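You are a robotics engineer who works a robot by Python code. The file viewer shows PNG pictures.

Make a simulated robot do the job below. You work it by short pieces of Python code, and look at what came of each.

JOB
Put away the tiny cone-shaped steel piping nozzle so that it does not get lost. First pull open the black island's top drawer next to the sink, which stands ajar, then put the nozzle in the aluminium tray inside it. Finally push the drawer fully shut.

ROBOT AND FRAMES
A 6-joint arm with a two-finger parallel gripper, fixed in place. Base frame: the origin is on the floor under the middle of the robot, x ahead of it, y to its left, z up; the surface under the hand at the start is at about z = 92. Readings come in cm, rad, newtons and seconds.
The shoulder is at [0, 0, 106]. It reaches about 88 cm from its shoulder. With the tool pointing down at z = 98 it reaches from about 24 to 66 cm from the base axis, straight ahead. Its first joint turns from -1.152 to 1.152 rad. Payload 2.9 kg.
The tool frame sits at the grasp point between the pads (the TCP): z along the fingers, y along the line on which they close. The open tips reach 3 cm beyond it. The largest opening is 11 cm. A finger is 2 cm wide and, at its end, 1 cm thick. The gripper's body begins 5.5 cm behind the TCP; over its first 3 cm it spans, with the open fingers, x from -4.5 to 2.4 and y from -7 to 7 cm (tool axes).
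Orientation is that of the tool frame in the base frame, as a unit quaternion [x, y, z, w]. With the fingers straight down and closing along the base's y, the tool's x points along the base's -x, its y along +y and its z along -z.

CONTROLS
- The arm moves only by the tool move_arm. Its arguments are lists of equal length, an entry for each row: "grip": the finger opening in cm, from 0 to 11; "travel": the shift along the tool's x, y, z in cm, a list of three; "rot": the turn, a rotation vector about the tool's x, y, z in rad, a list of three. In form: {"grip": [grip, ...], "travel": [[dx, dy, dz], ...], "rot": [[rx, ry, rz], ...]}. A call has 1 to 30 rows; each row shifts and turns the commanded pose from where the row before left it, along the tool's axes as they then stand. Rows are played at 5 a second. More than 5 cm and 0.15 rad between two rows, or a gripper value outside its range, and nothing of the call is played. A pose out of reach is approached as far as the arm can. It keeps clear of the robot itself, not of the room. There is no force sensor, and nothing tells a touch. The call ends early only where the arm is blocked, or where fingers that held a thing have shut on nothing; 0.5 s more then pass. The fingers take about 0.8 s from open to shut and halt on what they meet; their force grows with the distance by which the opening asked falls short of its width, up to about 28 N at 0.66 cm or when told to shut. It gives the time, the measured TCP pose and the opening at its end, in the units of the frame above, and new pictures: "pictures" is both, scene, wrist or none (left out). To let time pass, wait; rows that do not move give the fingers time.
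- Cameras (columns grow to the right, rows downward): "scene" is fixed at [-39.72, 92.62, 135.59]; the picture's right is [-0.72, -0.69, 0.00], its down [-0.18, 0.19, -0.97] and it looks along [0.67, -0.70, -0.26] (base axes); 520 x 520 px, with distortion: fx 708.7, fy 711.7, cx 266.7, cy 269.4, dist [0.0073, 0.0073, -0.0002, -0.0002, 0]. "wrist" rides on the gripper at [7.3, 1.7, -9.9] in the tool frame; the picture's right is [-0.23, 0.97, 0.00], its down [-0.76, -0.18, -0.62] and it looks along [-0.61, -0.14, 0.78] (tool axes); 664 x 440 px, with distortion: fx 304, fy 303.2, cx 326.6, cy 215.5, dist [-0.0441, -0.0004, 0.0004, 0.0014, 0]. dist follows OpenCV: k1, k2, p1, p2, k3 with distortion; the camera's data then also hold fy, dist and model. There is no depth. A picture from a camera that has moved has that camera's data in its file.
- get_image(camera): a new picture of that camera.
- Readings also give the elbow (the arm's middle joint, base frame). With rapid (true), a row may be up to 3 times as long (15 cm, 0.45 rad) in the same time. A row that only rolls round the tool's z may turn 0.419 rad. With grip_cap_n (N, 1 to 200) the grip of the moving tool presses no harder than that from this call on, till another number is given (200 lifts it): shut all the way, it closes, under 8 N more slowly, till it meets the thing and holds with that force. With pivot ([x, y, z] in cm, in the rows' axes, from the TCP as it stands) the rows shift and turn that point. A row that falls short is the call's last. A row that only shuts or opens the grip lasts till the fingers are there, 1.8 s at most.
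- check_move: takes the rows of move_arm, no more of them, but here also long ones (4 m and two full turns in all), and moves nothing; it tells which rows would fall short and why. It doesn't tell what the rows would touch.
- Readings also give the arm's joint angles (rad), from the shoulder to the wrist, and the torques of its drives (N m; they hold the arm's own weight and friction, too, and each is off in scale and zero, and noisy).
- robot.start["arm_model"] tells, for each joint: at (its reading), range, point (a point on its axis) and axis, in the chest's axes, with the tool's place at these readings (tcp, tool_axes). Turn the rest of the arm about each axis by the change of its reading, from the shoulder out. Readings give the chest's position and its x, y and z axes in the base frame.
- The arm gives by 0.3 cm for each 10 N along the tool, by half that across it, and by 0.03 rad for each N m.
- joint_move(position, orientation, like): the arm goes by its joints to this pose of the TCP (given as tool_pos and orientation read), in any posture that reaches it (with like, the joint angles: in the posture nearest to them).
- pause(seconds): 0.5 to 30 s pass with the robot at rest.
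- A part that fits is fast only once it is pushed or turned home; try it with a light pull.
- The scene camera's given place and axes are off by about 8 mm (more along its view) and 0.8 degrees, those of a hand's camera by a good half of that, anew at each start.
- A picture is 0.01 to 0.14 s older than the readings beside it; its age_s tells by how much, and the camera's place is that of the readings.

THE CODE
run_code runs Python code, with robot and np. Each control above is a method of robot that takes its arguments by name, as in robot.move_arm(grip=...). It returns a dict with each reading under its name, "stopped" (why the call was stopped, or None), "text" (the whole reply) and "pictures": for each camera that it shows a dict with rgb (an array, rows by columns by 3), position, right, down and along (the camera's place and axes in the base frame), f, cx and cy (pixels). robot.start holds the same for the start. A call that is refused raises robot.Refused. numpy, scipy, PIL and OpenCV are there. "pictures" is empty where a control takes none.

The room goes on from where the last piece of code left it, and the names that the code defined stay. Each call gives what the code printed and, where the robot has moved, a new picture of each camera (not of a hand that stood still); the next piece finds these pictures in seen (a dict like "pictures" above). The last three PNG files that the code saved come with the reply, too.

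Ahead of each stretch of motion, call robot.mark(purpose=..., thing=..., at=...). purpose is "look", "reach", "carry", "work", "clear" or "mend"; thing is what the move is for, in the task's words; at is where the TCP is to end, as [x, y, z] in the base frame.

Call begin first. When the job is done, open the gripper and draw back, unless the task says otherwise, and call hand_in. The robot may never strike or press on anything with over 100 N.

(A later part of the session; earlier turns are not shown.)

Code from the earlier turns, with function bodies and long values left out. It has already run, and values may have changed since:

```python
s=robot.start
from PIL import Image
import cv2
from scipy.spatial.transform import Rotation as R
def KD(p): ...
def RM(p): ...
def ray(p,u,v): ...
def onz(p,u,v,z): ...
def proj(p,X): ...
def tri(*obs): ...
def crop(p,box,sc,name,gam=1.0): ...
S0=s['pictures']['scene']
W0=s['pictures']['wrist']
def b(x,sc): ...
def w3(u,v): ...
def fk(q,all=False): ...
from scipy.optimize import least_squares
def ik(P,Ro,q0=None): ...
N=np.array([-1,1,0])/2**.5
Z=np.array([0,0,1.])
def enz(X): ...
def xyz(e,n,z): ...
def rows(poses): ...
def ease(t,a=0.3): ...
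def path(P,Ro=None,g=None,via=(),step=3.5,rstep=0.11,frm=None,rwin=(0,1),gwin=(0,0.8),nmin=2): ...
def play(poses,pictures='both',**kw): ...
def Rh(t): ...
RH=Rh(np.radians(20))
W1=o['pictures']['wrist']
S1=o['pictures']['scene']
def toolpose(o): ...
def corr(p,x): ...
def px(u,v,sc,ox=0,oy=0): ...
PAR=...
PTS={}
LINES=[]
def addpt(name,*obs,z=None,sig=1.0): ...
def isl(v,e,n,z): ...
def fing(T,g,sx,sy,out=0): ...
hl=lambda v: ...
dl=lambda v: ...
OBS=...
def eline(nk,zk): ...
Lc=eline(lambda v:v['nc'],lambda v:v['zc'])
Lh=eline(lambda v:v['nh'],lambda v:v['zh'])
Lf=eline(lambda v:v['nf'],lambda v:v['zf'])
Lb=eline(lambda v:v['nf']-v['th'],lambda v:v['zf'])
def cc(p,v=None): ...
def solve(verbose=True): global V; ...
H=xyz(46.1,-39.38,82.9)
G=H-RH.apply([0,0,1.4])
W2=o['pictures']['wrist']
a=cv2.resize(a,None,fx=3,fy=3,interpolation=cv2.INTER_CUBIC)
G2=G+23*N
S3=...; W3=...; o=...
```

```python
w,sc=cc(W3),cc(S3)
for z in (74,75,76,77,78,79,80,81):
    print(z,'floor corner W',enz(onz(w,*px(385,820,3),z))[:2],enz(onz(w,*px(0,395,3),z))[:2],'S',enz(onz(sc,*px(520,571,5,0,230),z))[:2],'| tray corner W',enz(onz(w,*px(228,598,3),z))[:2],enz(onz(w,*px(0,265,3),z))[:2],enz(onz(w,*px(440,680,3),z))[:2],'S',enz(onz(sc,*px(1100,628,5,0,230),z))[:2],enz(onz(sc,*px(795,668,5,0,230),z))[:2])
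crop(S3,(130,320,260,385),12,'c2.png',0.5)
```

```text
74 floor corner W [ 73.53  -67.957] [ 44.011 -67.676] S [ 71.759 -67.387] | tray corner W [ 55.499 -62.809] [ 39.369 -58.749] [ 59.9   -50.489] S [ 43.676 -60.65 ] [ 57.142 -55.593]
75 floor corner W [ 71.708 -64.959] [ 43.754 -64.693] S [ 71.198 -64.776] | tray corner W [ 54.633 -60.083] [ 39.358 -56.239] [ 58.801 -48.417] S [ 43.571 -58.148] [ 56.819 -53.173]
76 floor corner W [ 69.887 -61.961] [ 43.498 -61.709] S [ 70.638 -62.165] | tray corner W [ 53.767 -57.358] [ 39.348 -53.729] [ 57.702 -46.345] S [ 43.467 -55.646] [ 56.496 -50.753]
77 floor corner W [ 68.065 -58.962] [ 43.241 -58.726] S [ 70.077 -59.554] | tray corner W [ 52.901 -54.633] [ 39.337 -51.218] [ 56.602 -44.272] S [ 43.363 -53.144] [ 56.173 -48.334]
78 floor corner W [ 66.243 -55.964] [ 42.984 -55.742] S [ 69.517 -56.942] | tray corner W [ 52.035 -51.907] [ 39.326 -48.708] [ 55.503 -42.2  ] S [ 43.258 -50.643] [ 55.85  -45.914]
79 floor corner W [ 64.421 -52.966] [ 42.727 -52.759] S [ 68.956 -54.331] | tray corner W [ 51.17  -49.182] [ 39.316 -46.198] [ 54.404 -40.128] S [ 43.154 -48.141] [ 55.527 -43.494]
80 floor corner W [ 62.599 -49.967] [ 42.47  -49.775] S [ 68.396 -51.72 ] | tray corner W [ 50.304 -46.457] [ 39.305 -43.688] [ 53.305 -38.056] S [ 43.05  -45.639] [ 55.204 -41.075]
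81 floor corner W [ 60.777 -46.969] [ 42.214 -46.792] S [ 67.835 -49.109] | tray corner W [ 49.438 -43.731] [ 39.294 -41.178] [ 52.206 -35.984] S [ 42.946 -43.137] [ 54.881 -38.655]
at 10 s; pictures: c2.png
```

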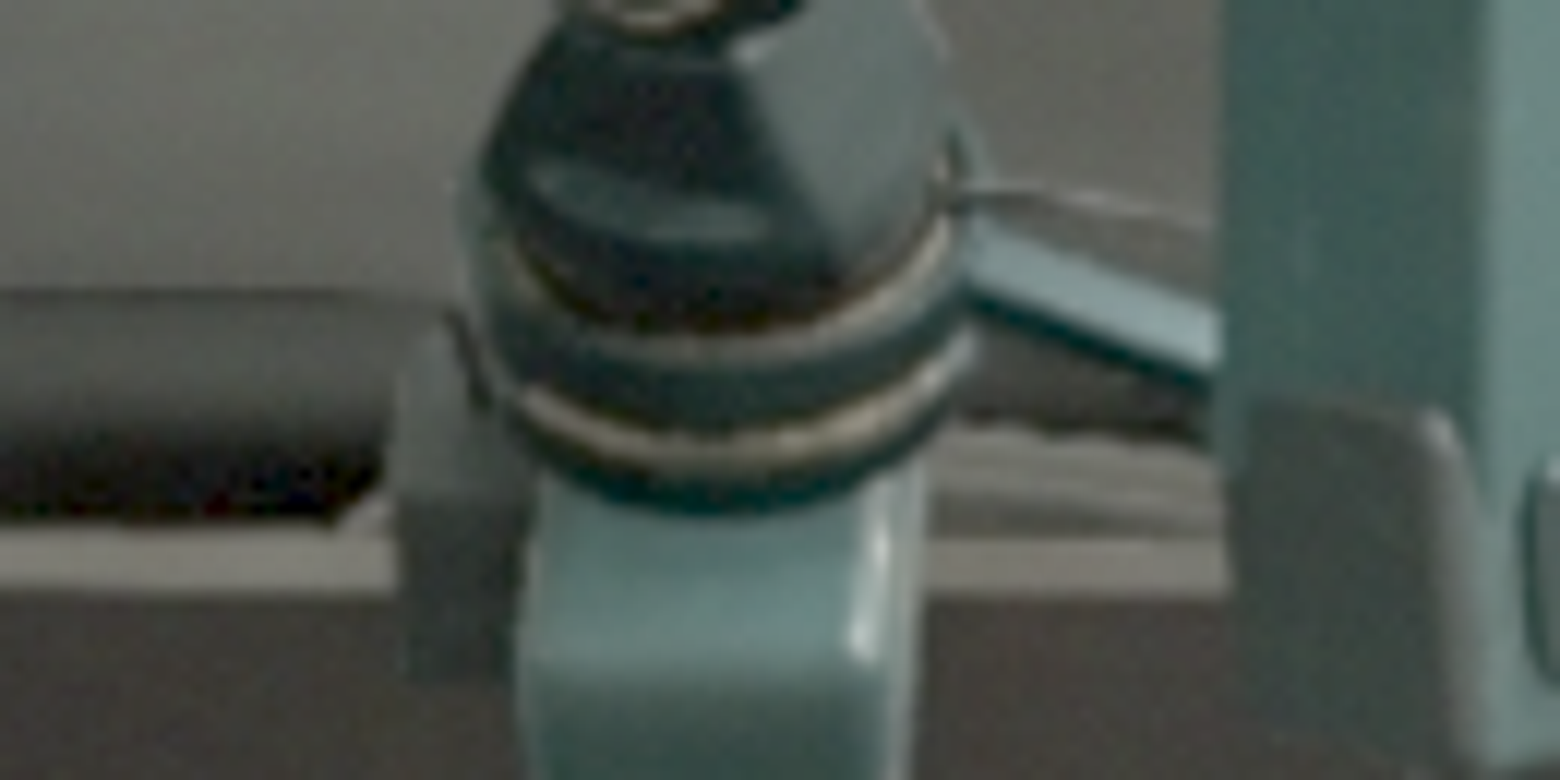

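```python
G3=G2+8*N
ps=path(G3,RH,0.0,step=1.0)
ck=robot.check_move(**rows(ps))['text'];print(len(ps),ck)
if 'every row' in ck:
    robot.mark(purpose='work',thing='top drawer',at=[float(x) for x in G3])
    o=play(ps);W4=o['pictures']['wrist'];S4=o['pictures']['scene'];W4['tool']=toolpose(o)
    crop(S4,(0,230,400,500),5,'c2.png',0.6)
```

```text
12 every row is in reach
time: 13.1
tool_pos: [38.37, 27.13, 84.36]
orientation: [-0.376, 0.91, -0.162, 0.068]
gripper_width: 1.17
joint angles: [-0.813, 0.822, 0.0, 1.819, 0.4, 0.475, -0.161]
joint torques: [-1.17, -13.0, -0.2, -2.77, -0.25, 0.56, 0.19]
elbow: [19.91, 20.77, 128.96]
joints allow a turn about the tool's z of: [3.142, -2.793]
chest position: [-0.03, -0.08, 105.89]
chest axes: [[1.0, 0.0, 0.0], [0.0, 1.0, 0.0], [0.0, 0.0, 1.0]]
stopped None err [0.185 0.119 0.144] [-0.002 -0.004 -0.001] enz [46.315 -7.948 84.36 ]
at 13 s; pictures: scene, wrist, c2.png
```

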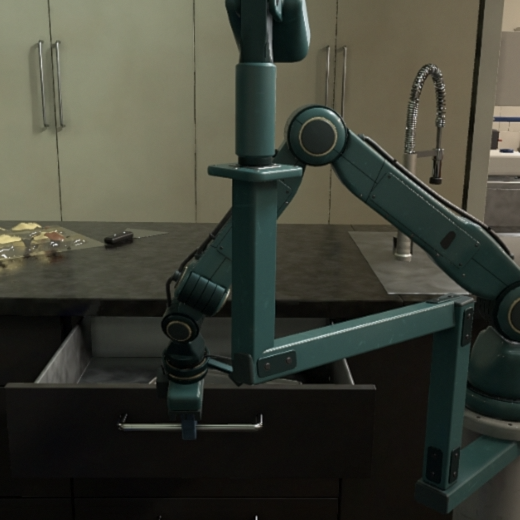

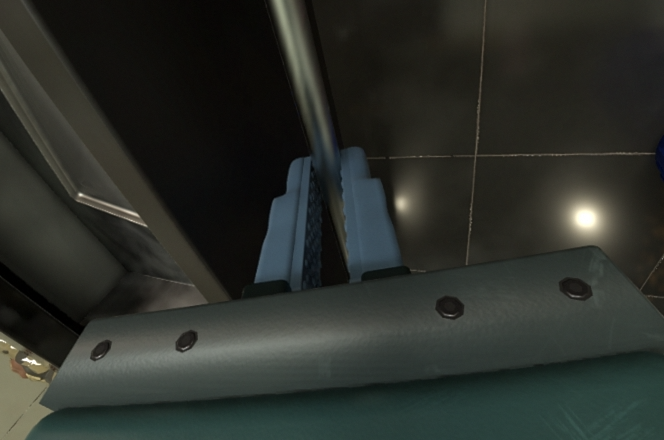

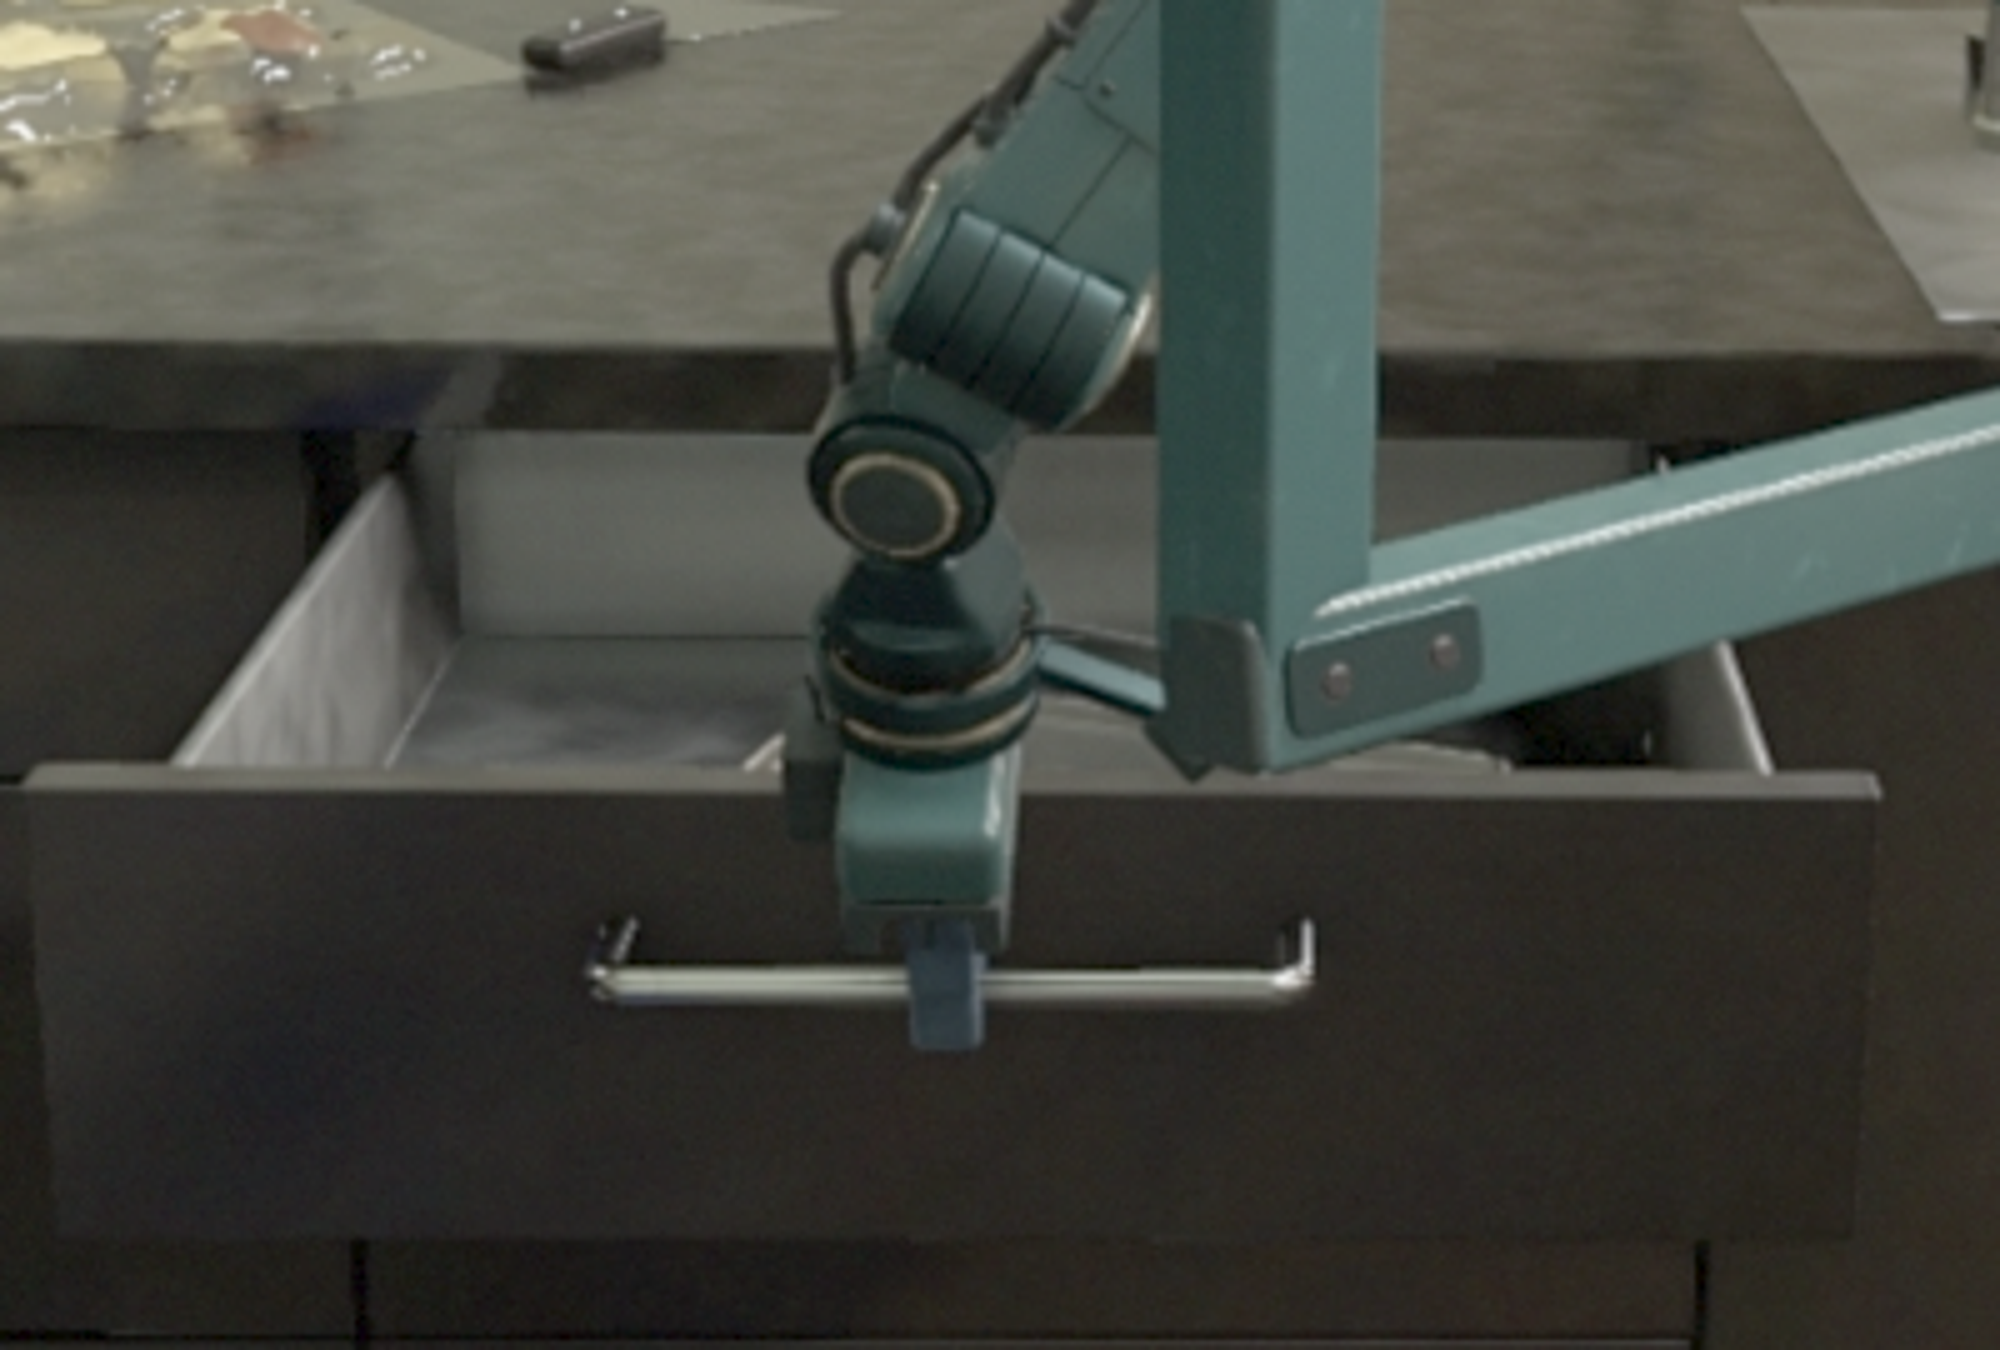

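```python
P5=xyz(45,-16,101)
ps=[(G3,RH,3.6)]+path(P5,RH,3.6,via=[xyz(46,-3.5,96)],step=3.2,frm=(G3,RH,3.6))
ck=robot.check_move(**rows(ps))['text'];print(len(ps),ck)
if 'every row' in ck:
    robot.mark(purpose='clear',thing='top drawer handle',at=[float(x) for x in P5])
    o=play(ps);W5=o['pictures']['wrist'];S5=o['pictures']['scene'];W5['tool']=toolpose(o)
    crop(W5,(0,0,664,440),3,'c1.png',0.7);crop(S5,(0,230,400,500),5,'c2.png',0.6)
```

```text
11 every row is in reach
time: 16.2
tool_pos: [43.35, 20.54, 101.06]
orientation: [-0.377, 0.909, -0.161, 0.068]
gripper_width: 3.57
joint angles: [-0.649, 0.506, 0.0, 1.74, 0.501, 0.778, -0.513]
joint torques: [0.45, -13.34, -0.28, -5.17, 0.59, -0.26, -0.05]
elbow: [16.0, 12.29, 136.52]
joints allow a turn about the tool's z of: [3.491, -2.443]
chest position: [-0.03, -0.08, 105.89]
chest axes: [[1.0, 0.0, 0.0], [0.0, 1.0, 0.0], [0.0, 0.0, 1.0]]
stopped None err [0.216 0.034 0.06 ] [-0.    -0.003  0.001] enz [ 45.177 -16.129 101.06 ]
at 16 s; pictures: scene, wrist, c1.png, c2.png
```

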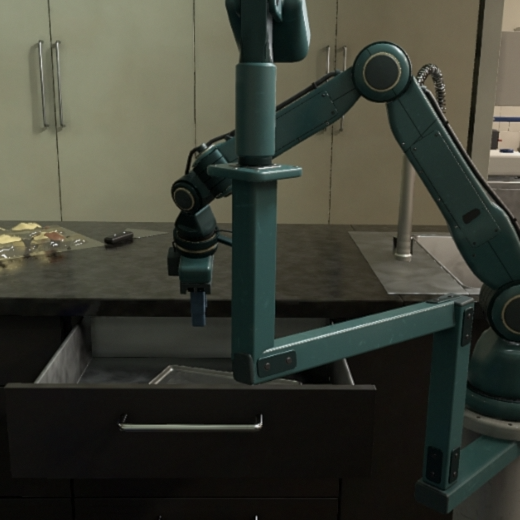

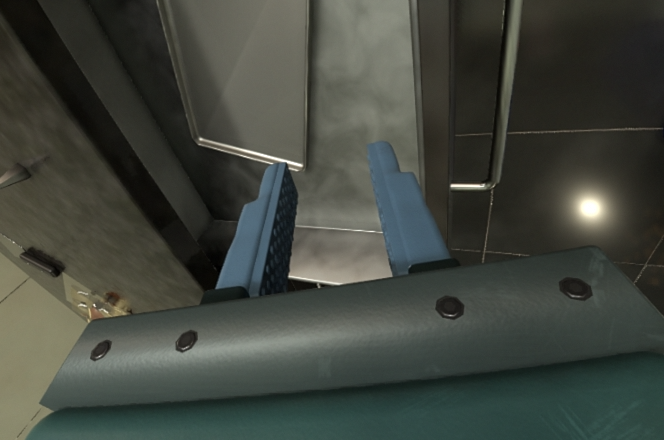

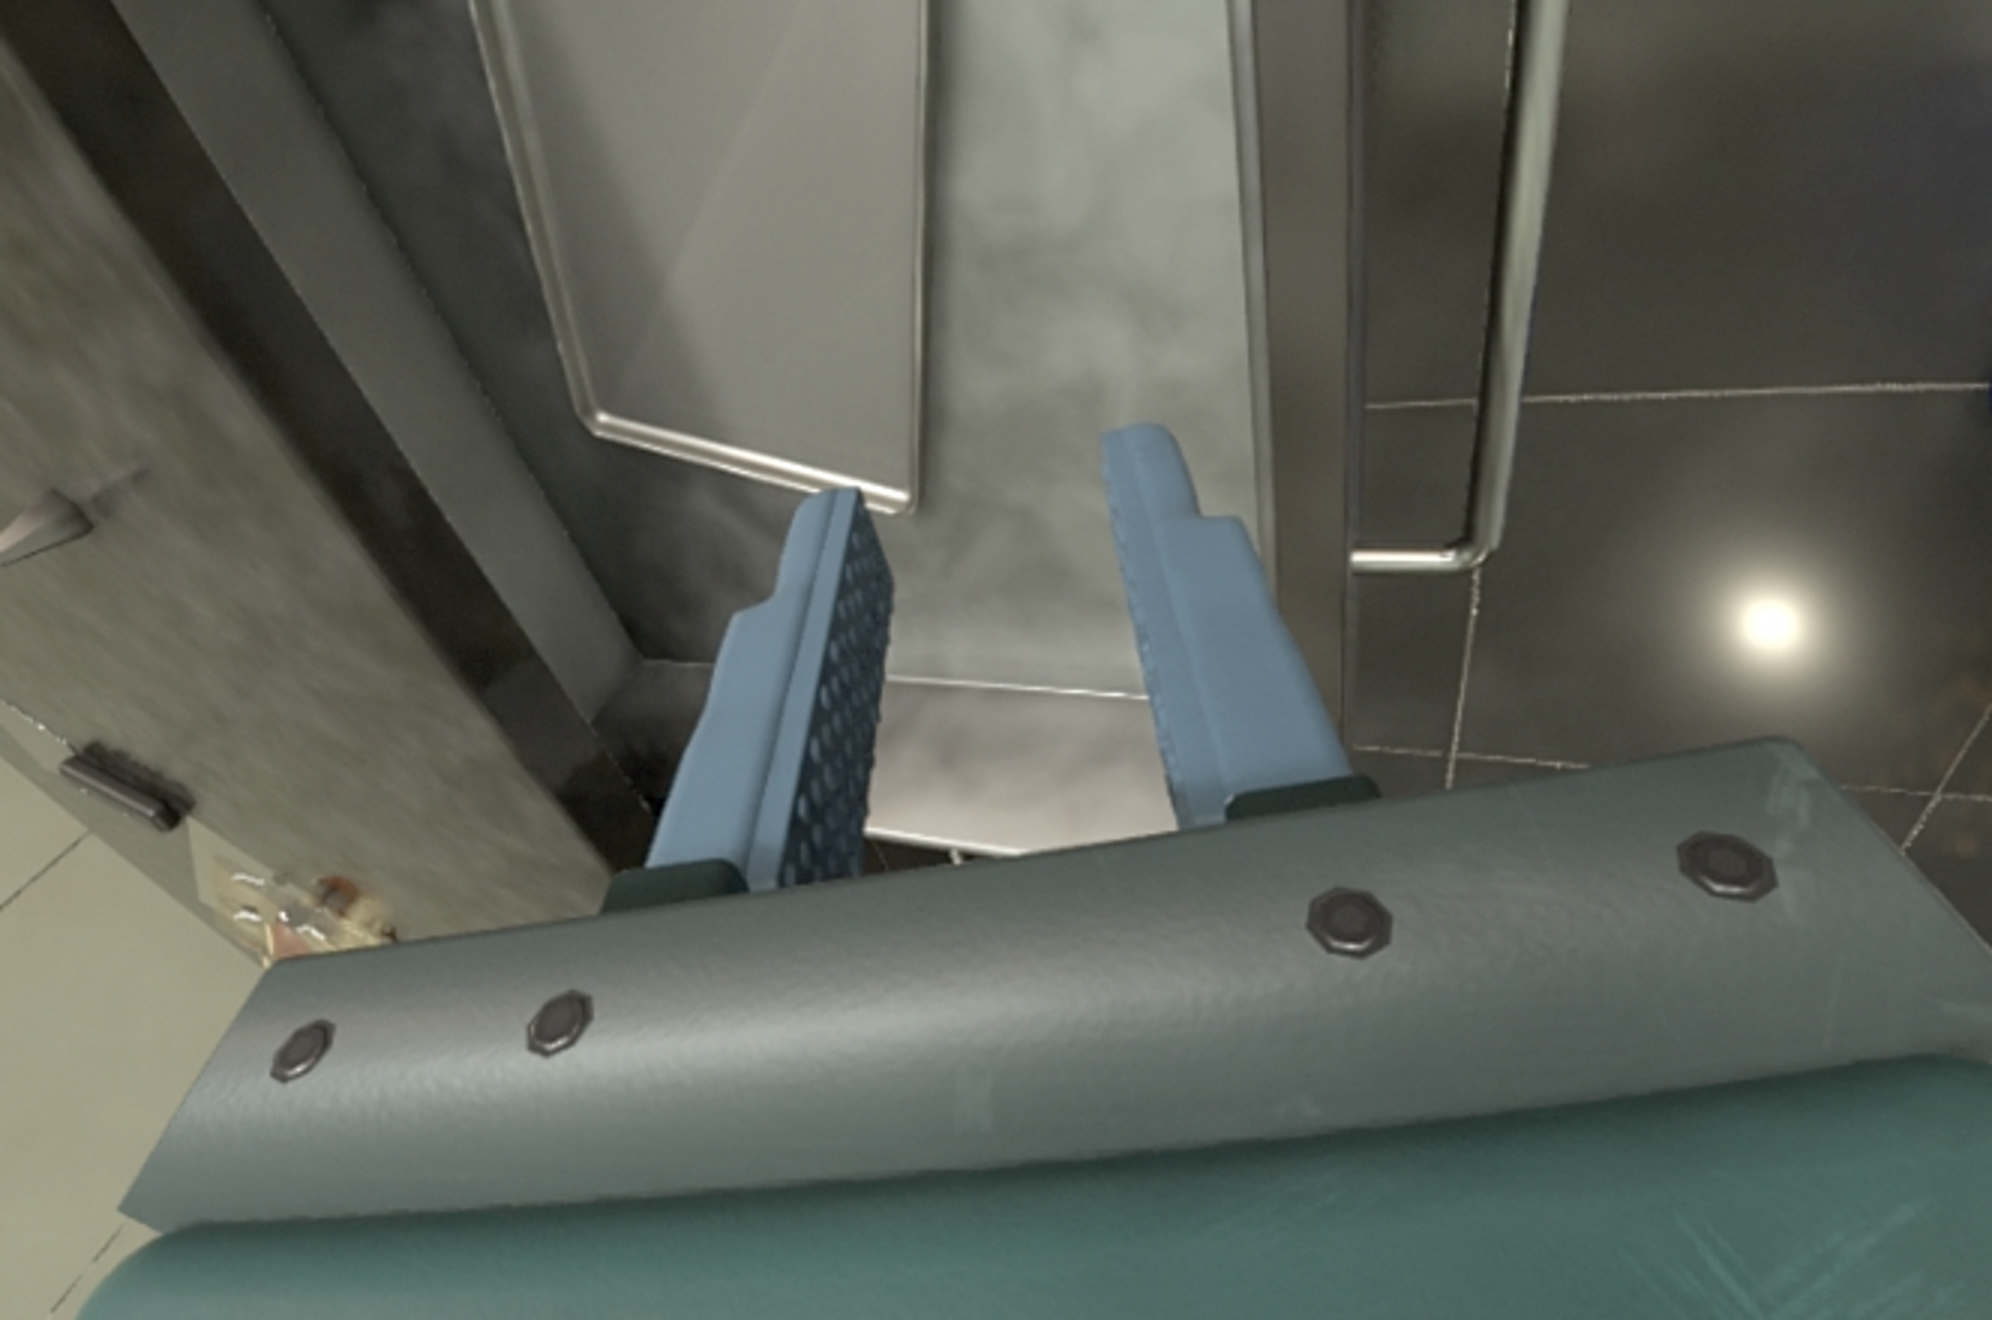

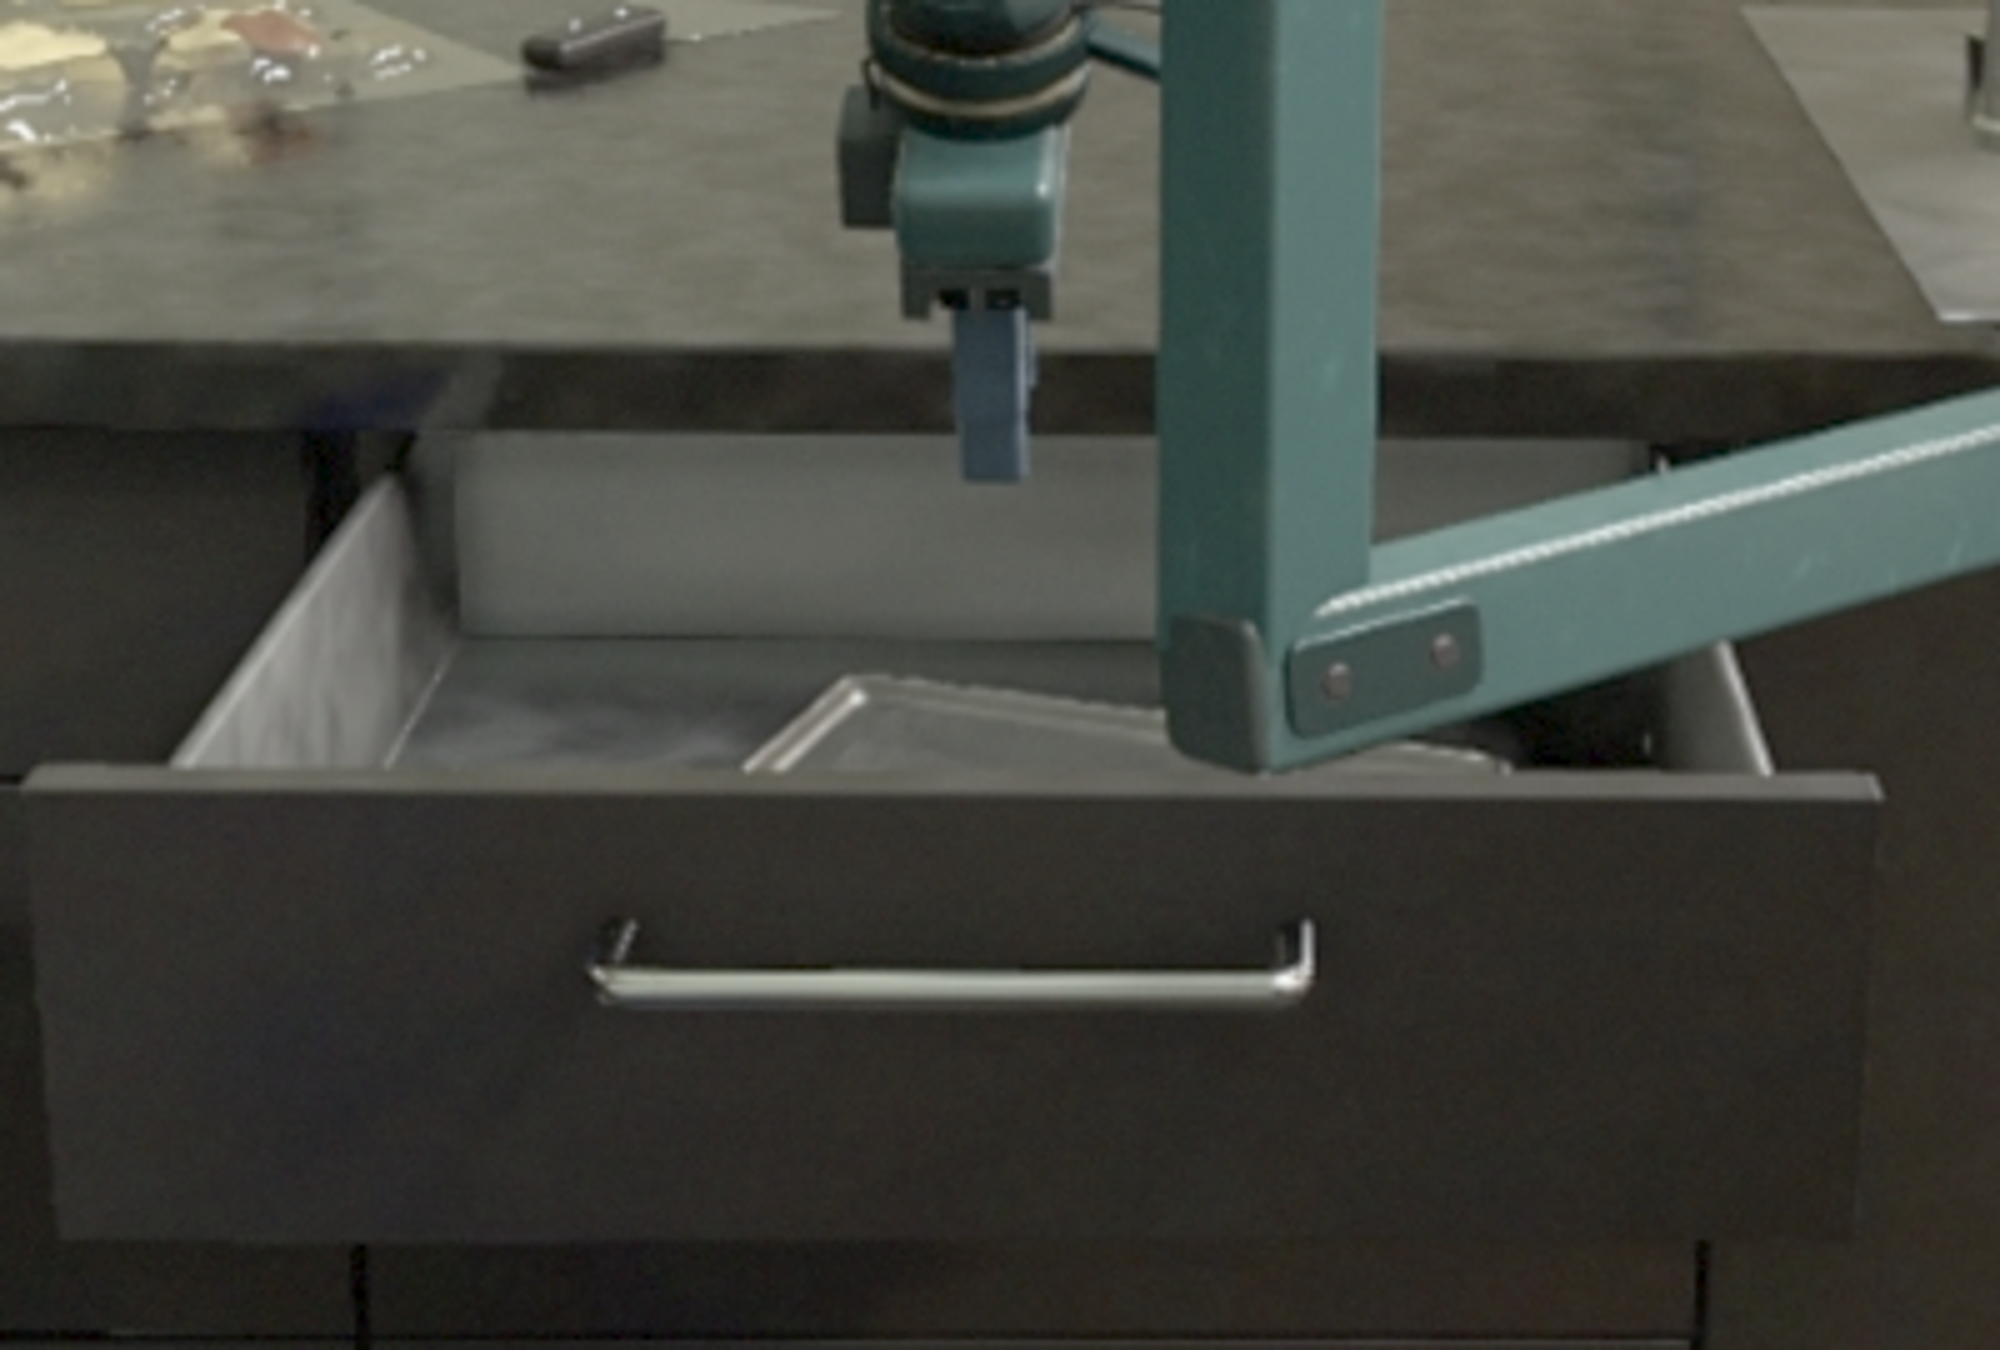

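```python
def s5(u,v): return px(u,v,5,0,230)
PAR.update(zd=(75.3,3),nb_=(-56,5),eD=(71,5),op=(31,1))
fc=lambda v:isl(v,v['eD'],v['nb_'],v['zd'])
OBS+=[(W5,px(642,659,3),fc,1,'fc'),(S5,s5(462,635),fc,1,'fc'),(W4,px(385,820,3),fc,1.5,'fc')]
Ld=eline(lambda v:v['nb_'],lambda v:v['zd']);Ls=lambda v:(isl(v,v['eD'],0,v['zd']),isl(v,v['eD'],-50,v['zd']))
LINES+=[(W5,px(262,0,3),Ld,1,'Ld'),(S5,s5(1140,640),Ld,1,'Ld'),(W4,px(0,395,3),Ld,1,'Ld'),(W5,px(1140,696,3),Ls,1,'Ls'),(W5,px(890,679,3),Ls,1,'Ls'),(S5,s5(387,763),Ls,1,'Ls'),(W4,px(580,857,3),Ls,1,'Ls')]
LINES+=[(W5,px(0,38,3),Lc,1,'edge5'),(W5,px(610,870,3),Lc,1,'edge5'),(W2,px(843,0,3),Lh,1.5,'bar2'),(W2,px(1070,840,3),Lh,1.5,'bar2'),(W2,px(65,0,3),Lf,1.5,'front2'),(W2,px(645,835,3),Lf,1.5,'front2')]
Lh2=eline(lambda v:v['nh']+v['op'],lambda v:v['zh'])
LINES+=[(W5,px(1543,0,3),Lh2,1,'bar5'),(W5,px(1488,520,3),Lh2,1,'bar5'),(S5,s5(950,987),Lh2,1,'barS5'),(W4,px(852,0,3),Lh2,1.5,'bar4')]
OBS+=[(S5,s5(22,790),lambda v:isl(v,v['dL'],v['nf']+v['op'],v['zf']),1,'dl5'),(S5,s5(1884,800),lambda v:isl(v,v['dR'],v['nf']+v['op'],v['zf']),1,'dr5'),(W5,px(1350,561,3),lambda v:isl(v,v['eL'],v['nf']+v['op'],v['zh']),1,'hr5')]
OBS.append((S5,s5(993,482),fing(W5['tool'],3.57,0,1,.9),.7,'fS'))
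addpt('tc',(W5,px(592,433,3)),(S5,s5(846,677)),(W4,px(228,598,3)))
OBS.append((W5,px(70,510,3),PTS['nb'],1.5,'nb5'))
solve()
tc=PTS['tc'](V);zt=tc[2];print('tray corner',enz(tc))
for uv in [(470,0),(918,515),(928,0)]: print(enz(onz(cc(W5),*px(*uv,3),zt)))
print(enz(onz(cc(S5),*s5(1510,760),zt)))
def Rg(head,pitch):
    z=np.array([np.cos(head)*np.cos(pitch),np.sin(head)*np.cos(pitch),-np.sin(pitch)]);y=np.array([-np.sin(head),np.cos(head),0]);return R.from_matrix(np.array([np.cross(y,z),y,z]).T)
NB=PTS['nb'](V);print(NB)
def grasp(NB,head,pitch,h=0.5,c=0.35):
    Ro=Rg(head,pitch);return NB+h*np.array([np.cos(head),np.sin(head),0])+c*Z-Ro.apply([1,0,3]),Ro
for hd in(-9,-20,-30):
  for pt in (40,43,45,47,49): print(hd,pt,ik(*grasp(NB,np.radians(hd),np.radians(pt))))
crop(W5,(180,110,320,190),12,'c1.png',0.9);crop(S5,(140,355,210,390),20,'c2.png',0.6)
```

```text
fing [2.657 1.122]
fing [0.732 1.957]
fing [0.623 1.386]
fing [-1.522 -1.696]
fing [-1.774 -1.85 ]
fing [-1.576 -1.392]
nb5 [ 1.549 -0.583]
front -1.47
bar2 1.42
bar2 1.87
front2 1.8
bar4 -1.57
cost 30.897227390457264 w0=-0.250±0.035, w1=-0.055±0.088, w2=0.386±0.125, w3=-0.003±0.002, w4=0.003±0.002, w5=0.001±0.002, s0=0.264±0.366, s1=-0.021±0.345, s2=0.163±0.335, s3=0.004±0.002, s4=0.004±0.003, s5=-0.016±0.002, pad=0.069±0.028, tip=2.932±0.122, fw=0.926±0.020, yaw=-0.001±0.002, zc=91.973±0.138, nc=-46.324±0.104, zh=82.798±0.149, nh=-39.504±0.076, nf=-43.424±0.081, zf=87.573±0.132, eL=57.167±0.128, eR=34.890±0.209, dL=76.072±0.189, dR=16.251±0.097, th=1.750±0.073, sink0=41.319±0.103, sink1=-30.899±0.101, sink2=91.141±30.000, nb0=81.248±0.319, nb1=-13.095±0.220, nb2=89.688±30.000, nt0=81.090±1.325, nt1=-12.974±0.854, nt2=96.042±0.408, zd=73.961±0.262, nb_=-59.525±0.429, eD=72.992±0.255, op=31.007±0.058, tc0=74.989±0.435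, tc1=2.061±0.267, tc2=75.153±0.285
tray corner [ 54.483 -51.568  75.153]
[ 35.101 -46.035  75.153]
[ 60.26  -32.99   75.153]
[ 39.449 -26.389  75.153]
[ 25.904 -43.424  75.153]
[ 81.248 -13.095  91.973]
-9 40 (array([ 0.161,  1.214,  0.   ,  0.713, -0.003,  0.342, -0.001]), 0.0)
-9 43 (array([ 0.161,  1.25 ,  0.   ,  0.607, -0.003,  0.465, -0.001]), 0.0)
-9 45 (array([ 0.161,  1.284,  0.   ,  0.514, -0.003,  0.558, -0.001]), 0.0)
-9 47 (array([ 0.161,  1.34 ,  0.   ,  0.377, -0.003,  0.674, -0.001]), 0.0)
-9 49 (array([ 0.161,  1.428,  0.   ,  0.172, -0.003,  0.822, -0.   ]), 0.26)
-20 40 (array([0.093, 1.24 , 0.   , 0.657, 0.21 , 0.38 , 0.087]), 0.0)
-20 43 (array([0.097, 1.282, 0.   , 0.539, 0.211, 0.507, 0.071]), 0.0)
-20 45 (array([0.098, 1.327, 0.   , 0.423, 0.216, 0.611, 0.054]), 0.0)
-20 47 (array([0.099, 1.43 , 0.   , 0.183, 0.239, 0.778, 0.015]), 0.1)
-20 49 (array([0.102, 1.425, 0.   , 0.183, 0.231, 0.81 , 0.017]), 0.65)
-30 40 (array([0.035, 1.337, 0.   , 0.45 , 0.423, 0.504, 0.115]), 0.0)
-30 43 (array([0.038, 1.437, 0.   , 0.204, 0.454, 0.685, 0.044]), 0.2)
-30 45 (array([0.044, 1.43 , 0.   , 0.205, 0.442, 0.72 , 0.046]), 0.67)
-30 47 (array([0.05 , 1.424, 0.   , 0.205, 0.43 , 0.753, 0.049]), 1.15)
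-30 49 (array([0.056, 1.418, 0.   , 0.205, 0.417, 0.786, 0.052]), 1.64)
at 16 s; pictures: c1.png, c2.png
```

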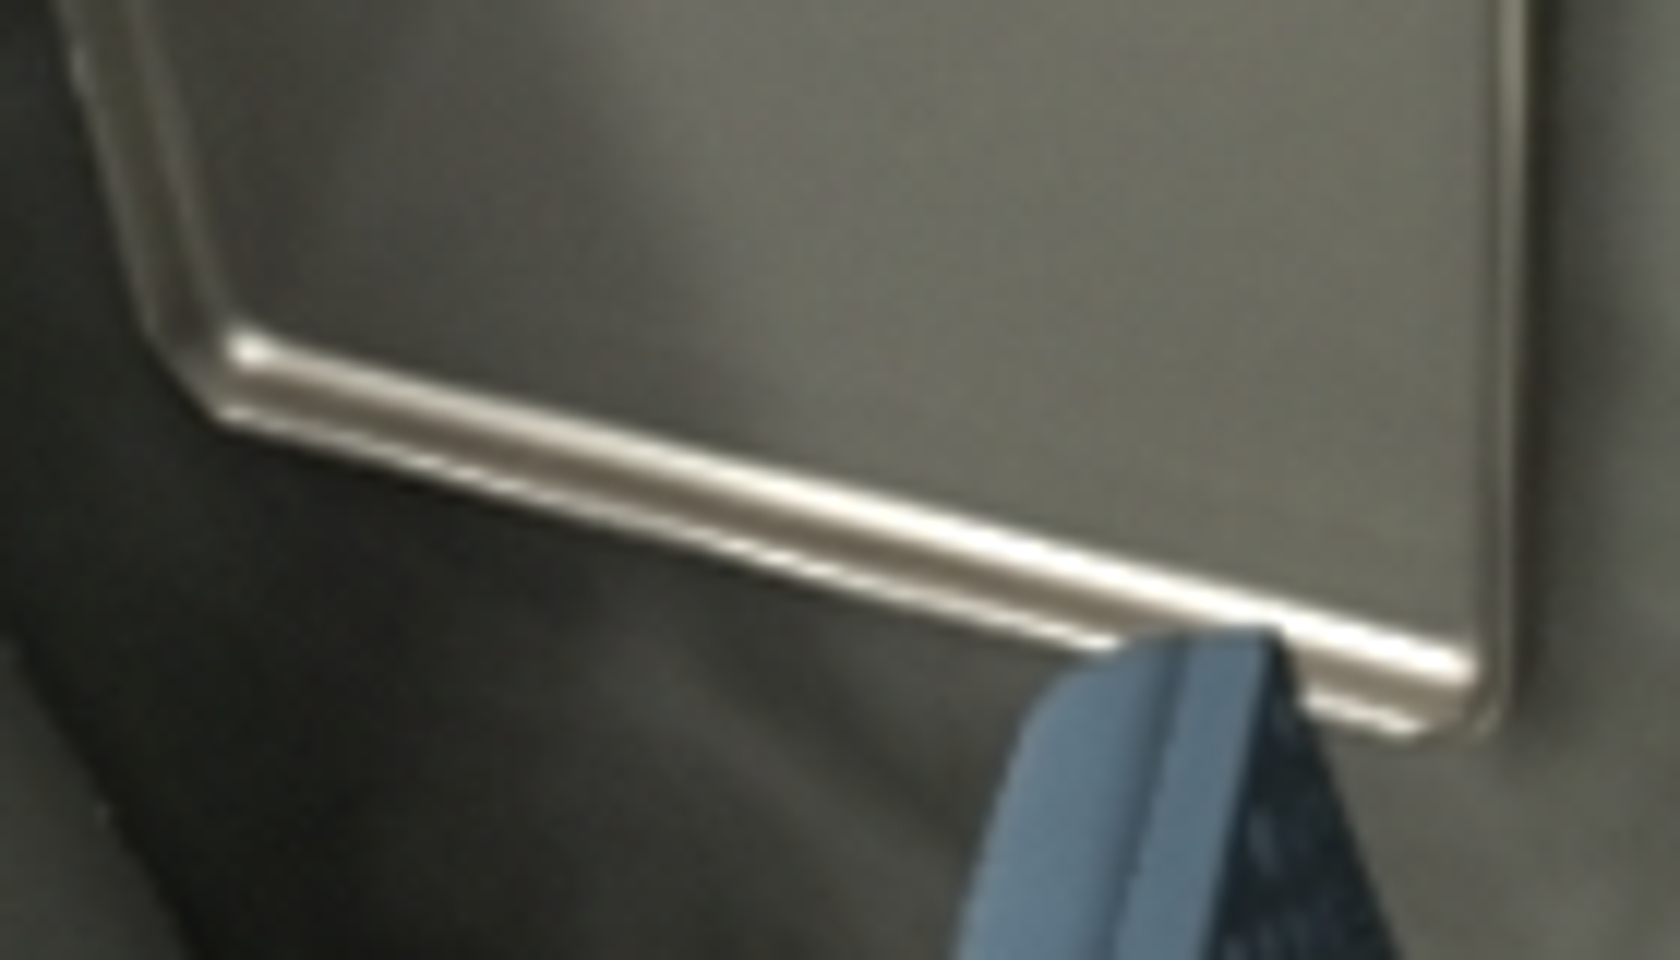

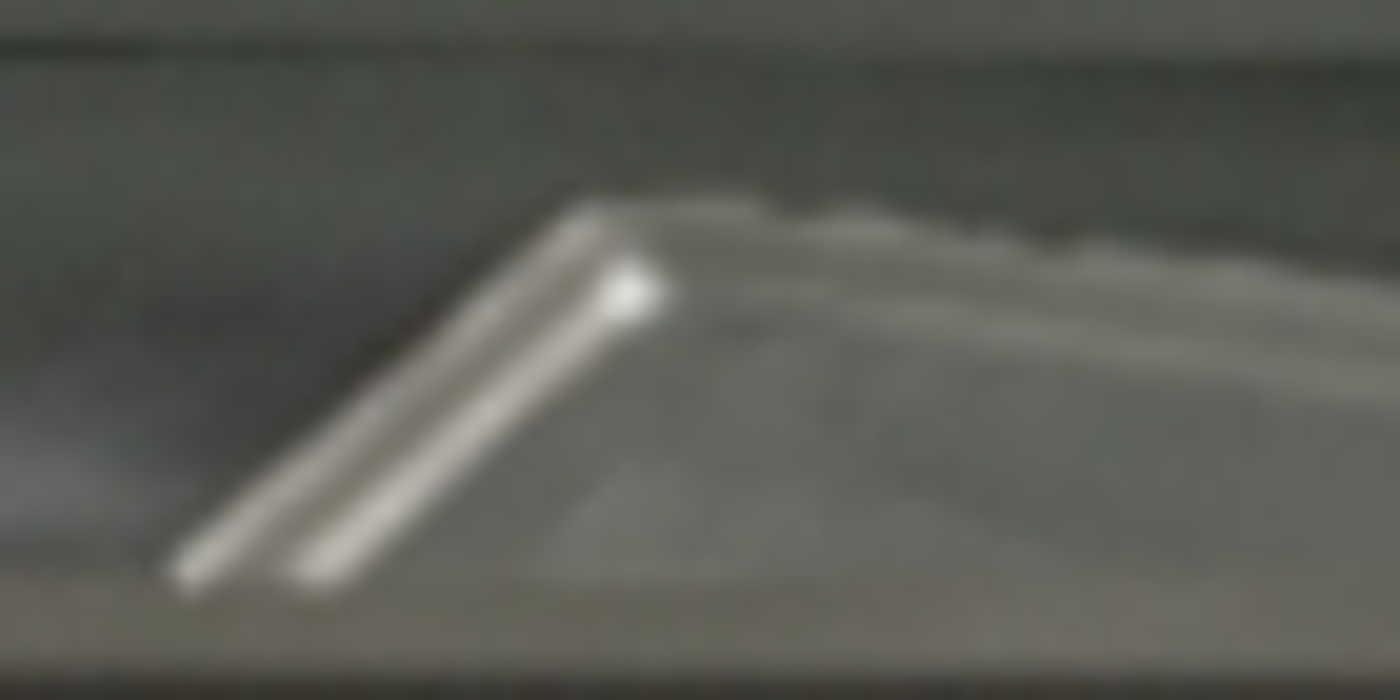

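```python
HD=np.radians(-9.2);PT=np.radians(44)
GN,RN=grasp(NB,HD,PT);FW=np.array([np.cos(HD),np.sin(HD),0])
P6=GN-5*FW+5.5*Z
ps=path(P6,RN,4.6,via=[[62,-6,105]],step=4.2)
ck=robot.check_move(**rows(ps))['text'];print(len(ps),P6,ck)
print('cam low',min((p+r.apply([8.1,1.9,-10.9]))[2] for p,r,g in ps))
if 'every row' in ck:
    robot.mark(purpose='reach',thing='piping nozzle',at=[float(x) for x in P6])
    o=play(ps);W6=o['pictures']['wrist'];S6=o['pictures']['scene'];W6['tool']=toolpose(o)
    crop(W6,(230,110,450,300),8,'c1.png',0.7);crop(S6,(150,170,330,310),10,'c2.png',0.6)
```

```text
16 [ 75.361 -12.142 100.626] every row is in reach
cam low 102.37119404943898
time: 19.8
tool_pos: [75.36, -12.15, 100.75]
orientation: [0.077, 0.917, -0.031, 0.389]
gripper_width: 4.61
joint angles: [0.157, 0.972, 0.0, 0.998, 0.005, 0.368, 0.007]
joint torques: [0.21, -20.43, -0.56, -6.24, 0.15, -0.78, -0.1]
elbow: [31.87, -5.24, 124.44]
joints allow a turn about the tool's z of: [2.967, -2.967]
chest position: [-0.03, -0.08, 105.89]
chest axes: [[1.0, 0.0, 0.0], [0.0, 1.0, 0.0], [0.0, 0.0, 1.0]]
stopped None err [-0.001 -0.008  0.124] [ 0.003  0.    -0.006] enz [ 44.696 -61.879 100.75 ]
at 20 s; pictures: scene, wrist, c1.png, c2.png
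```

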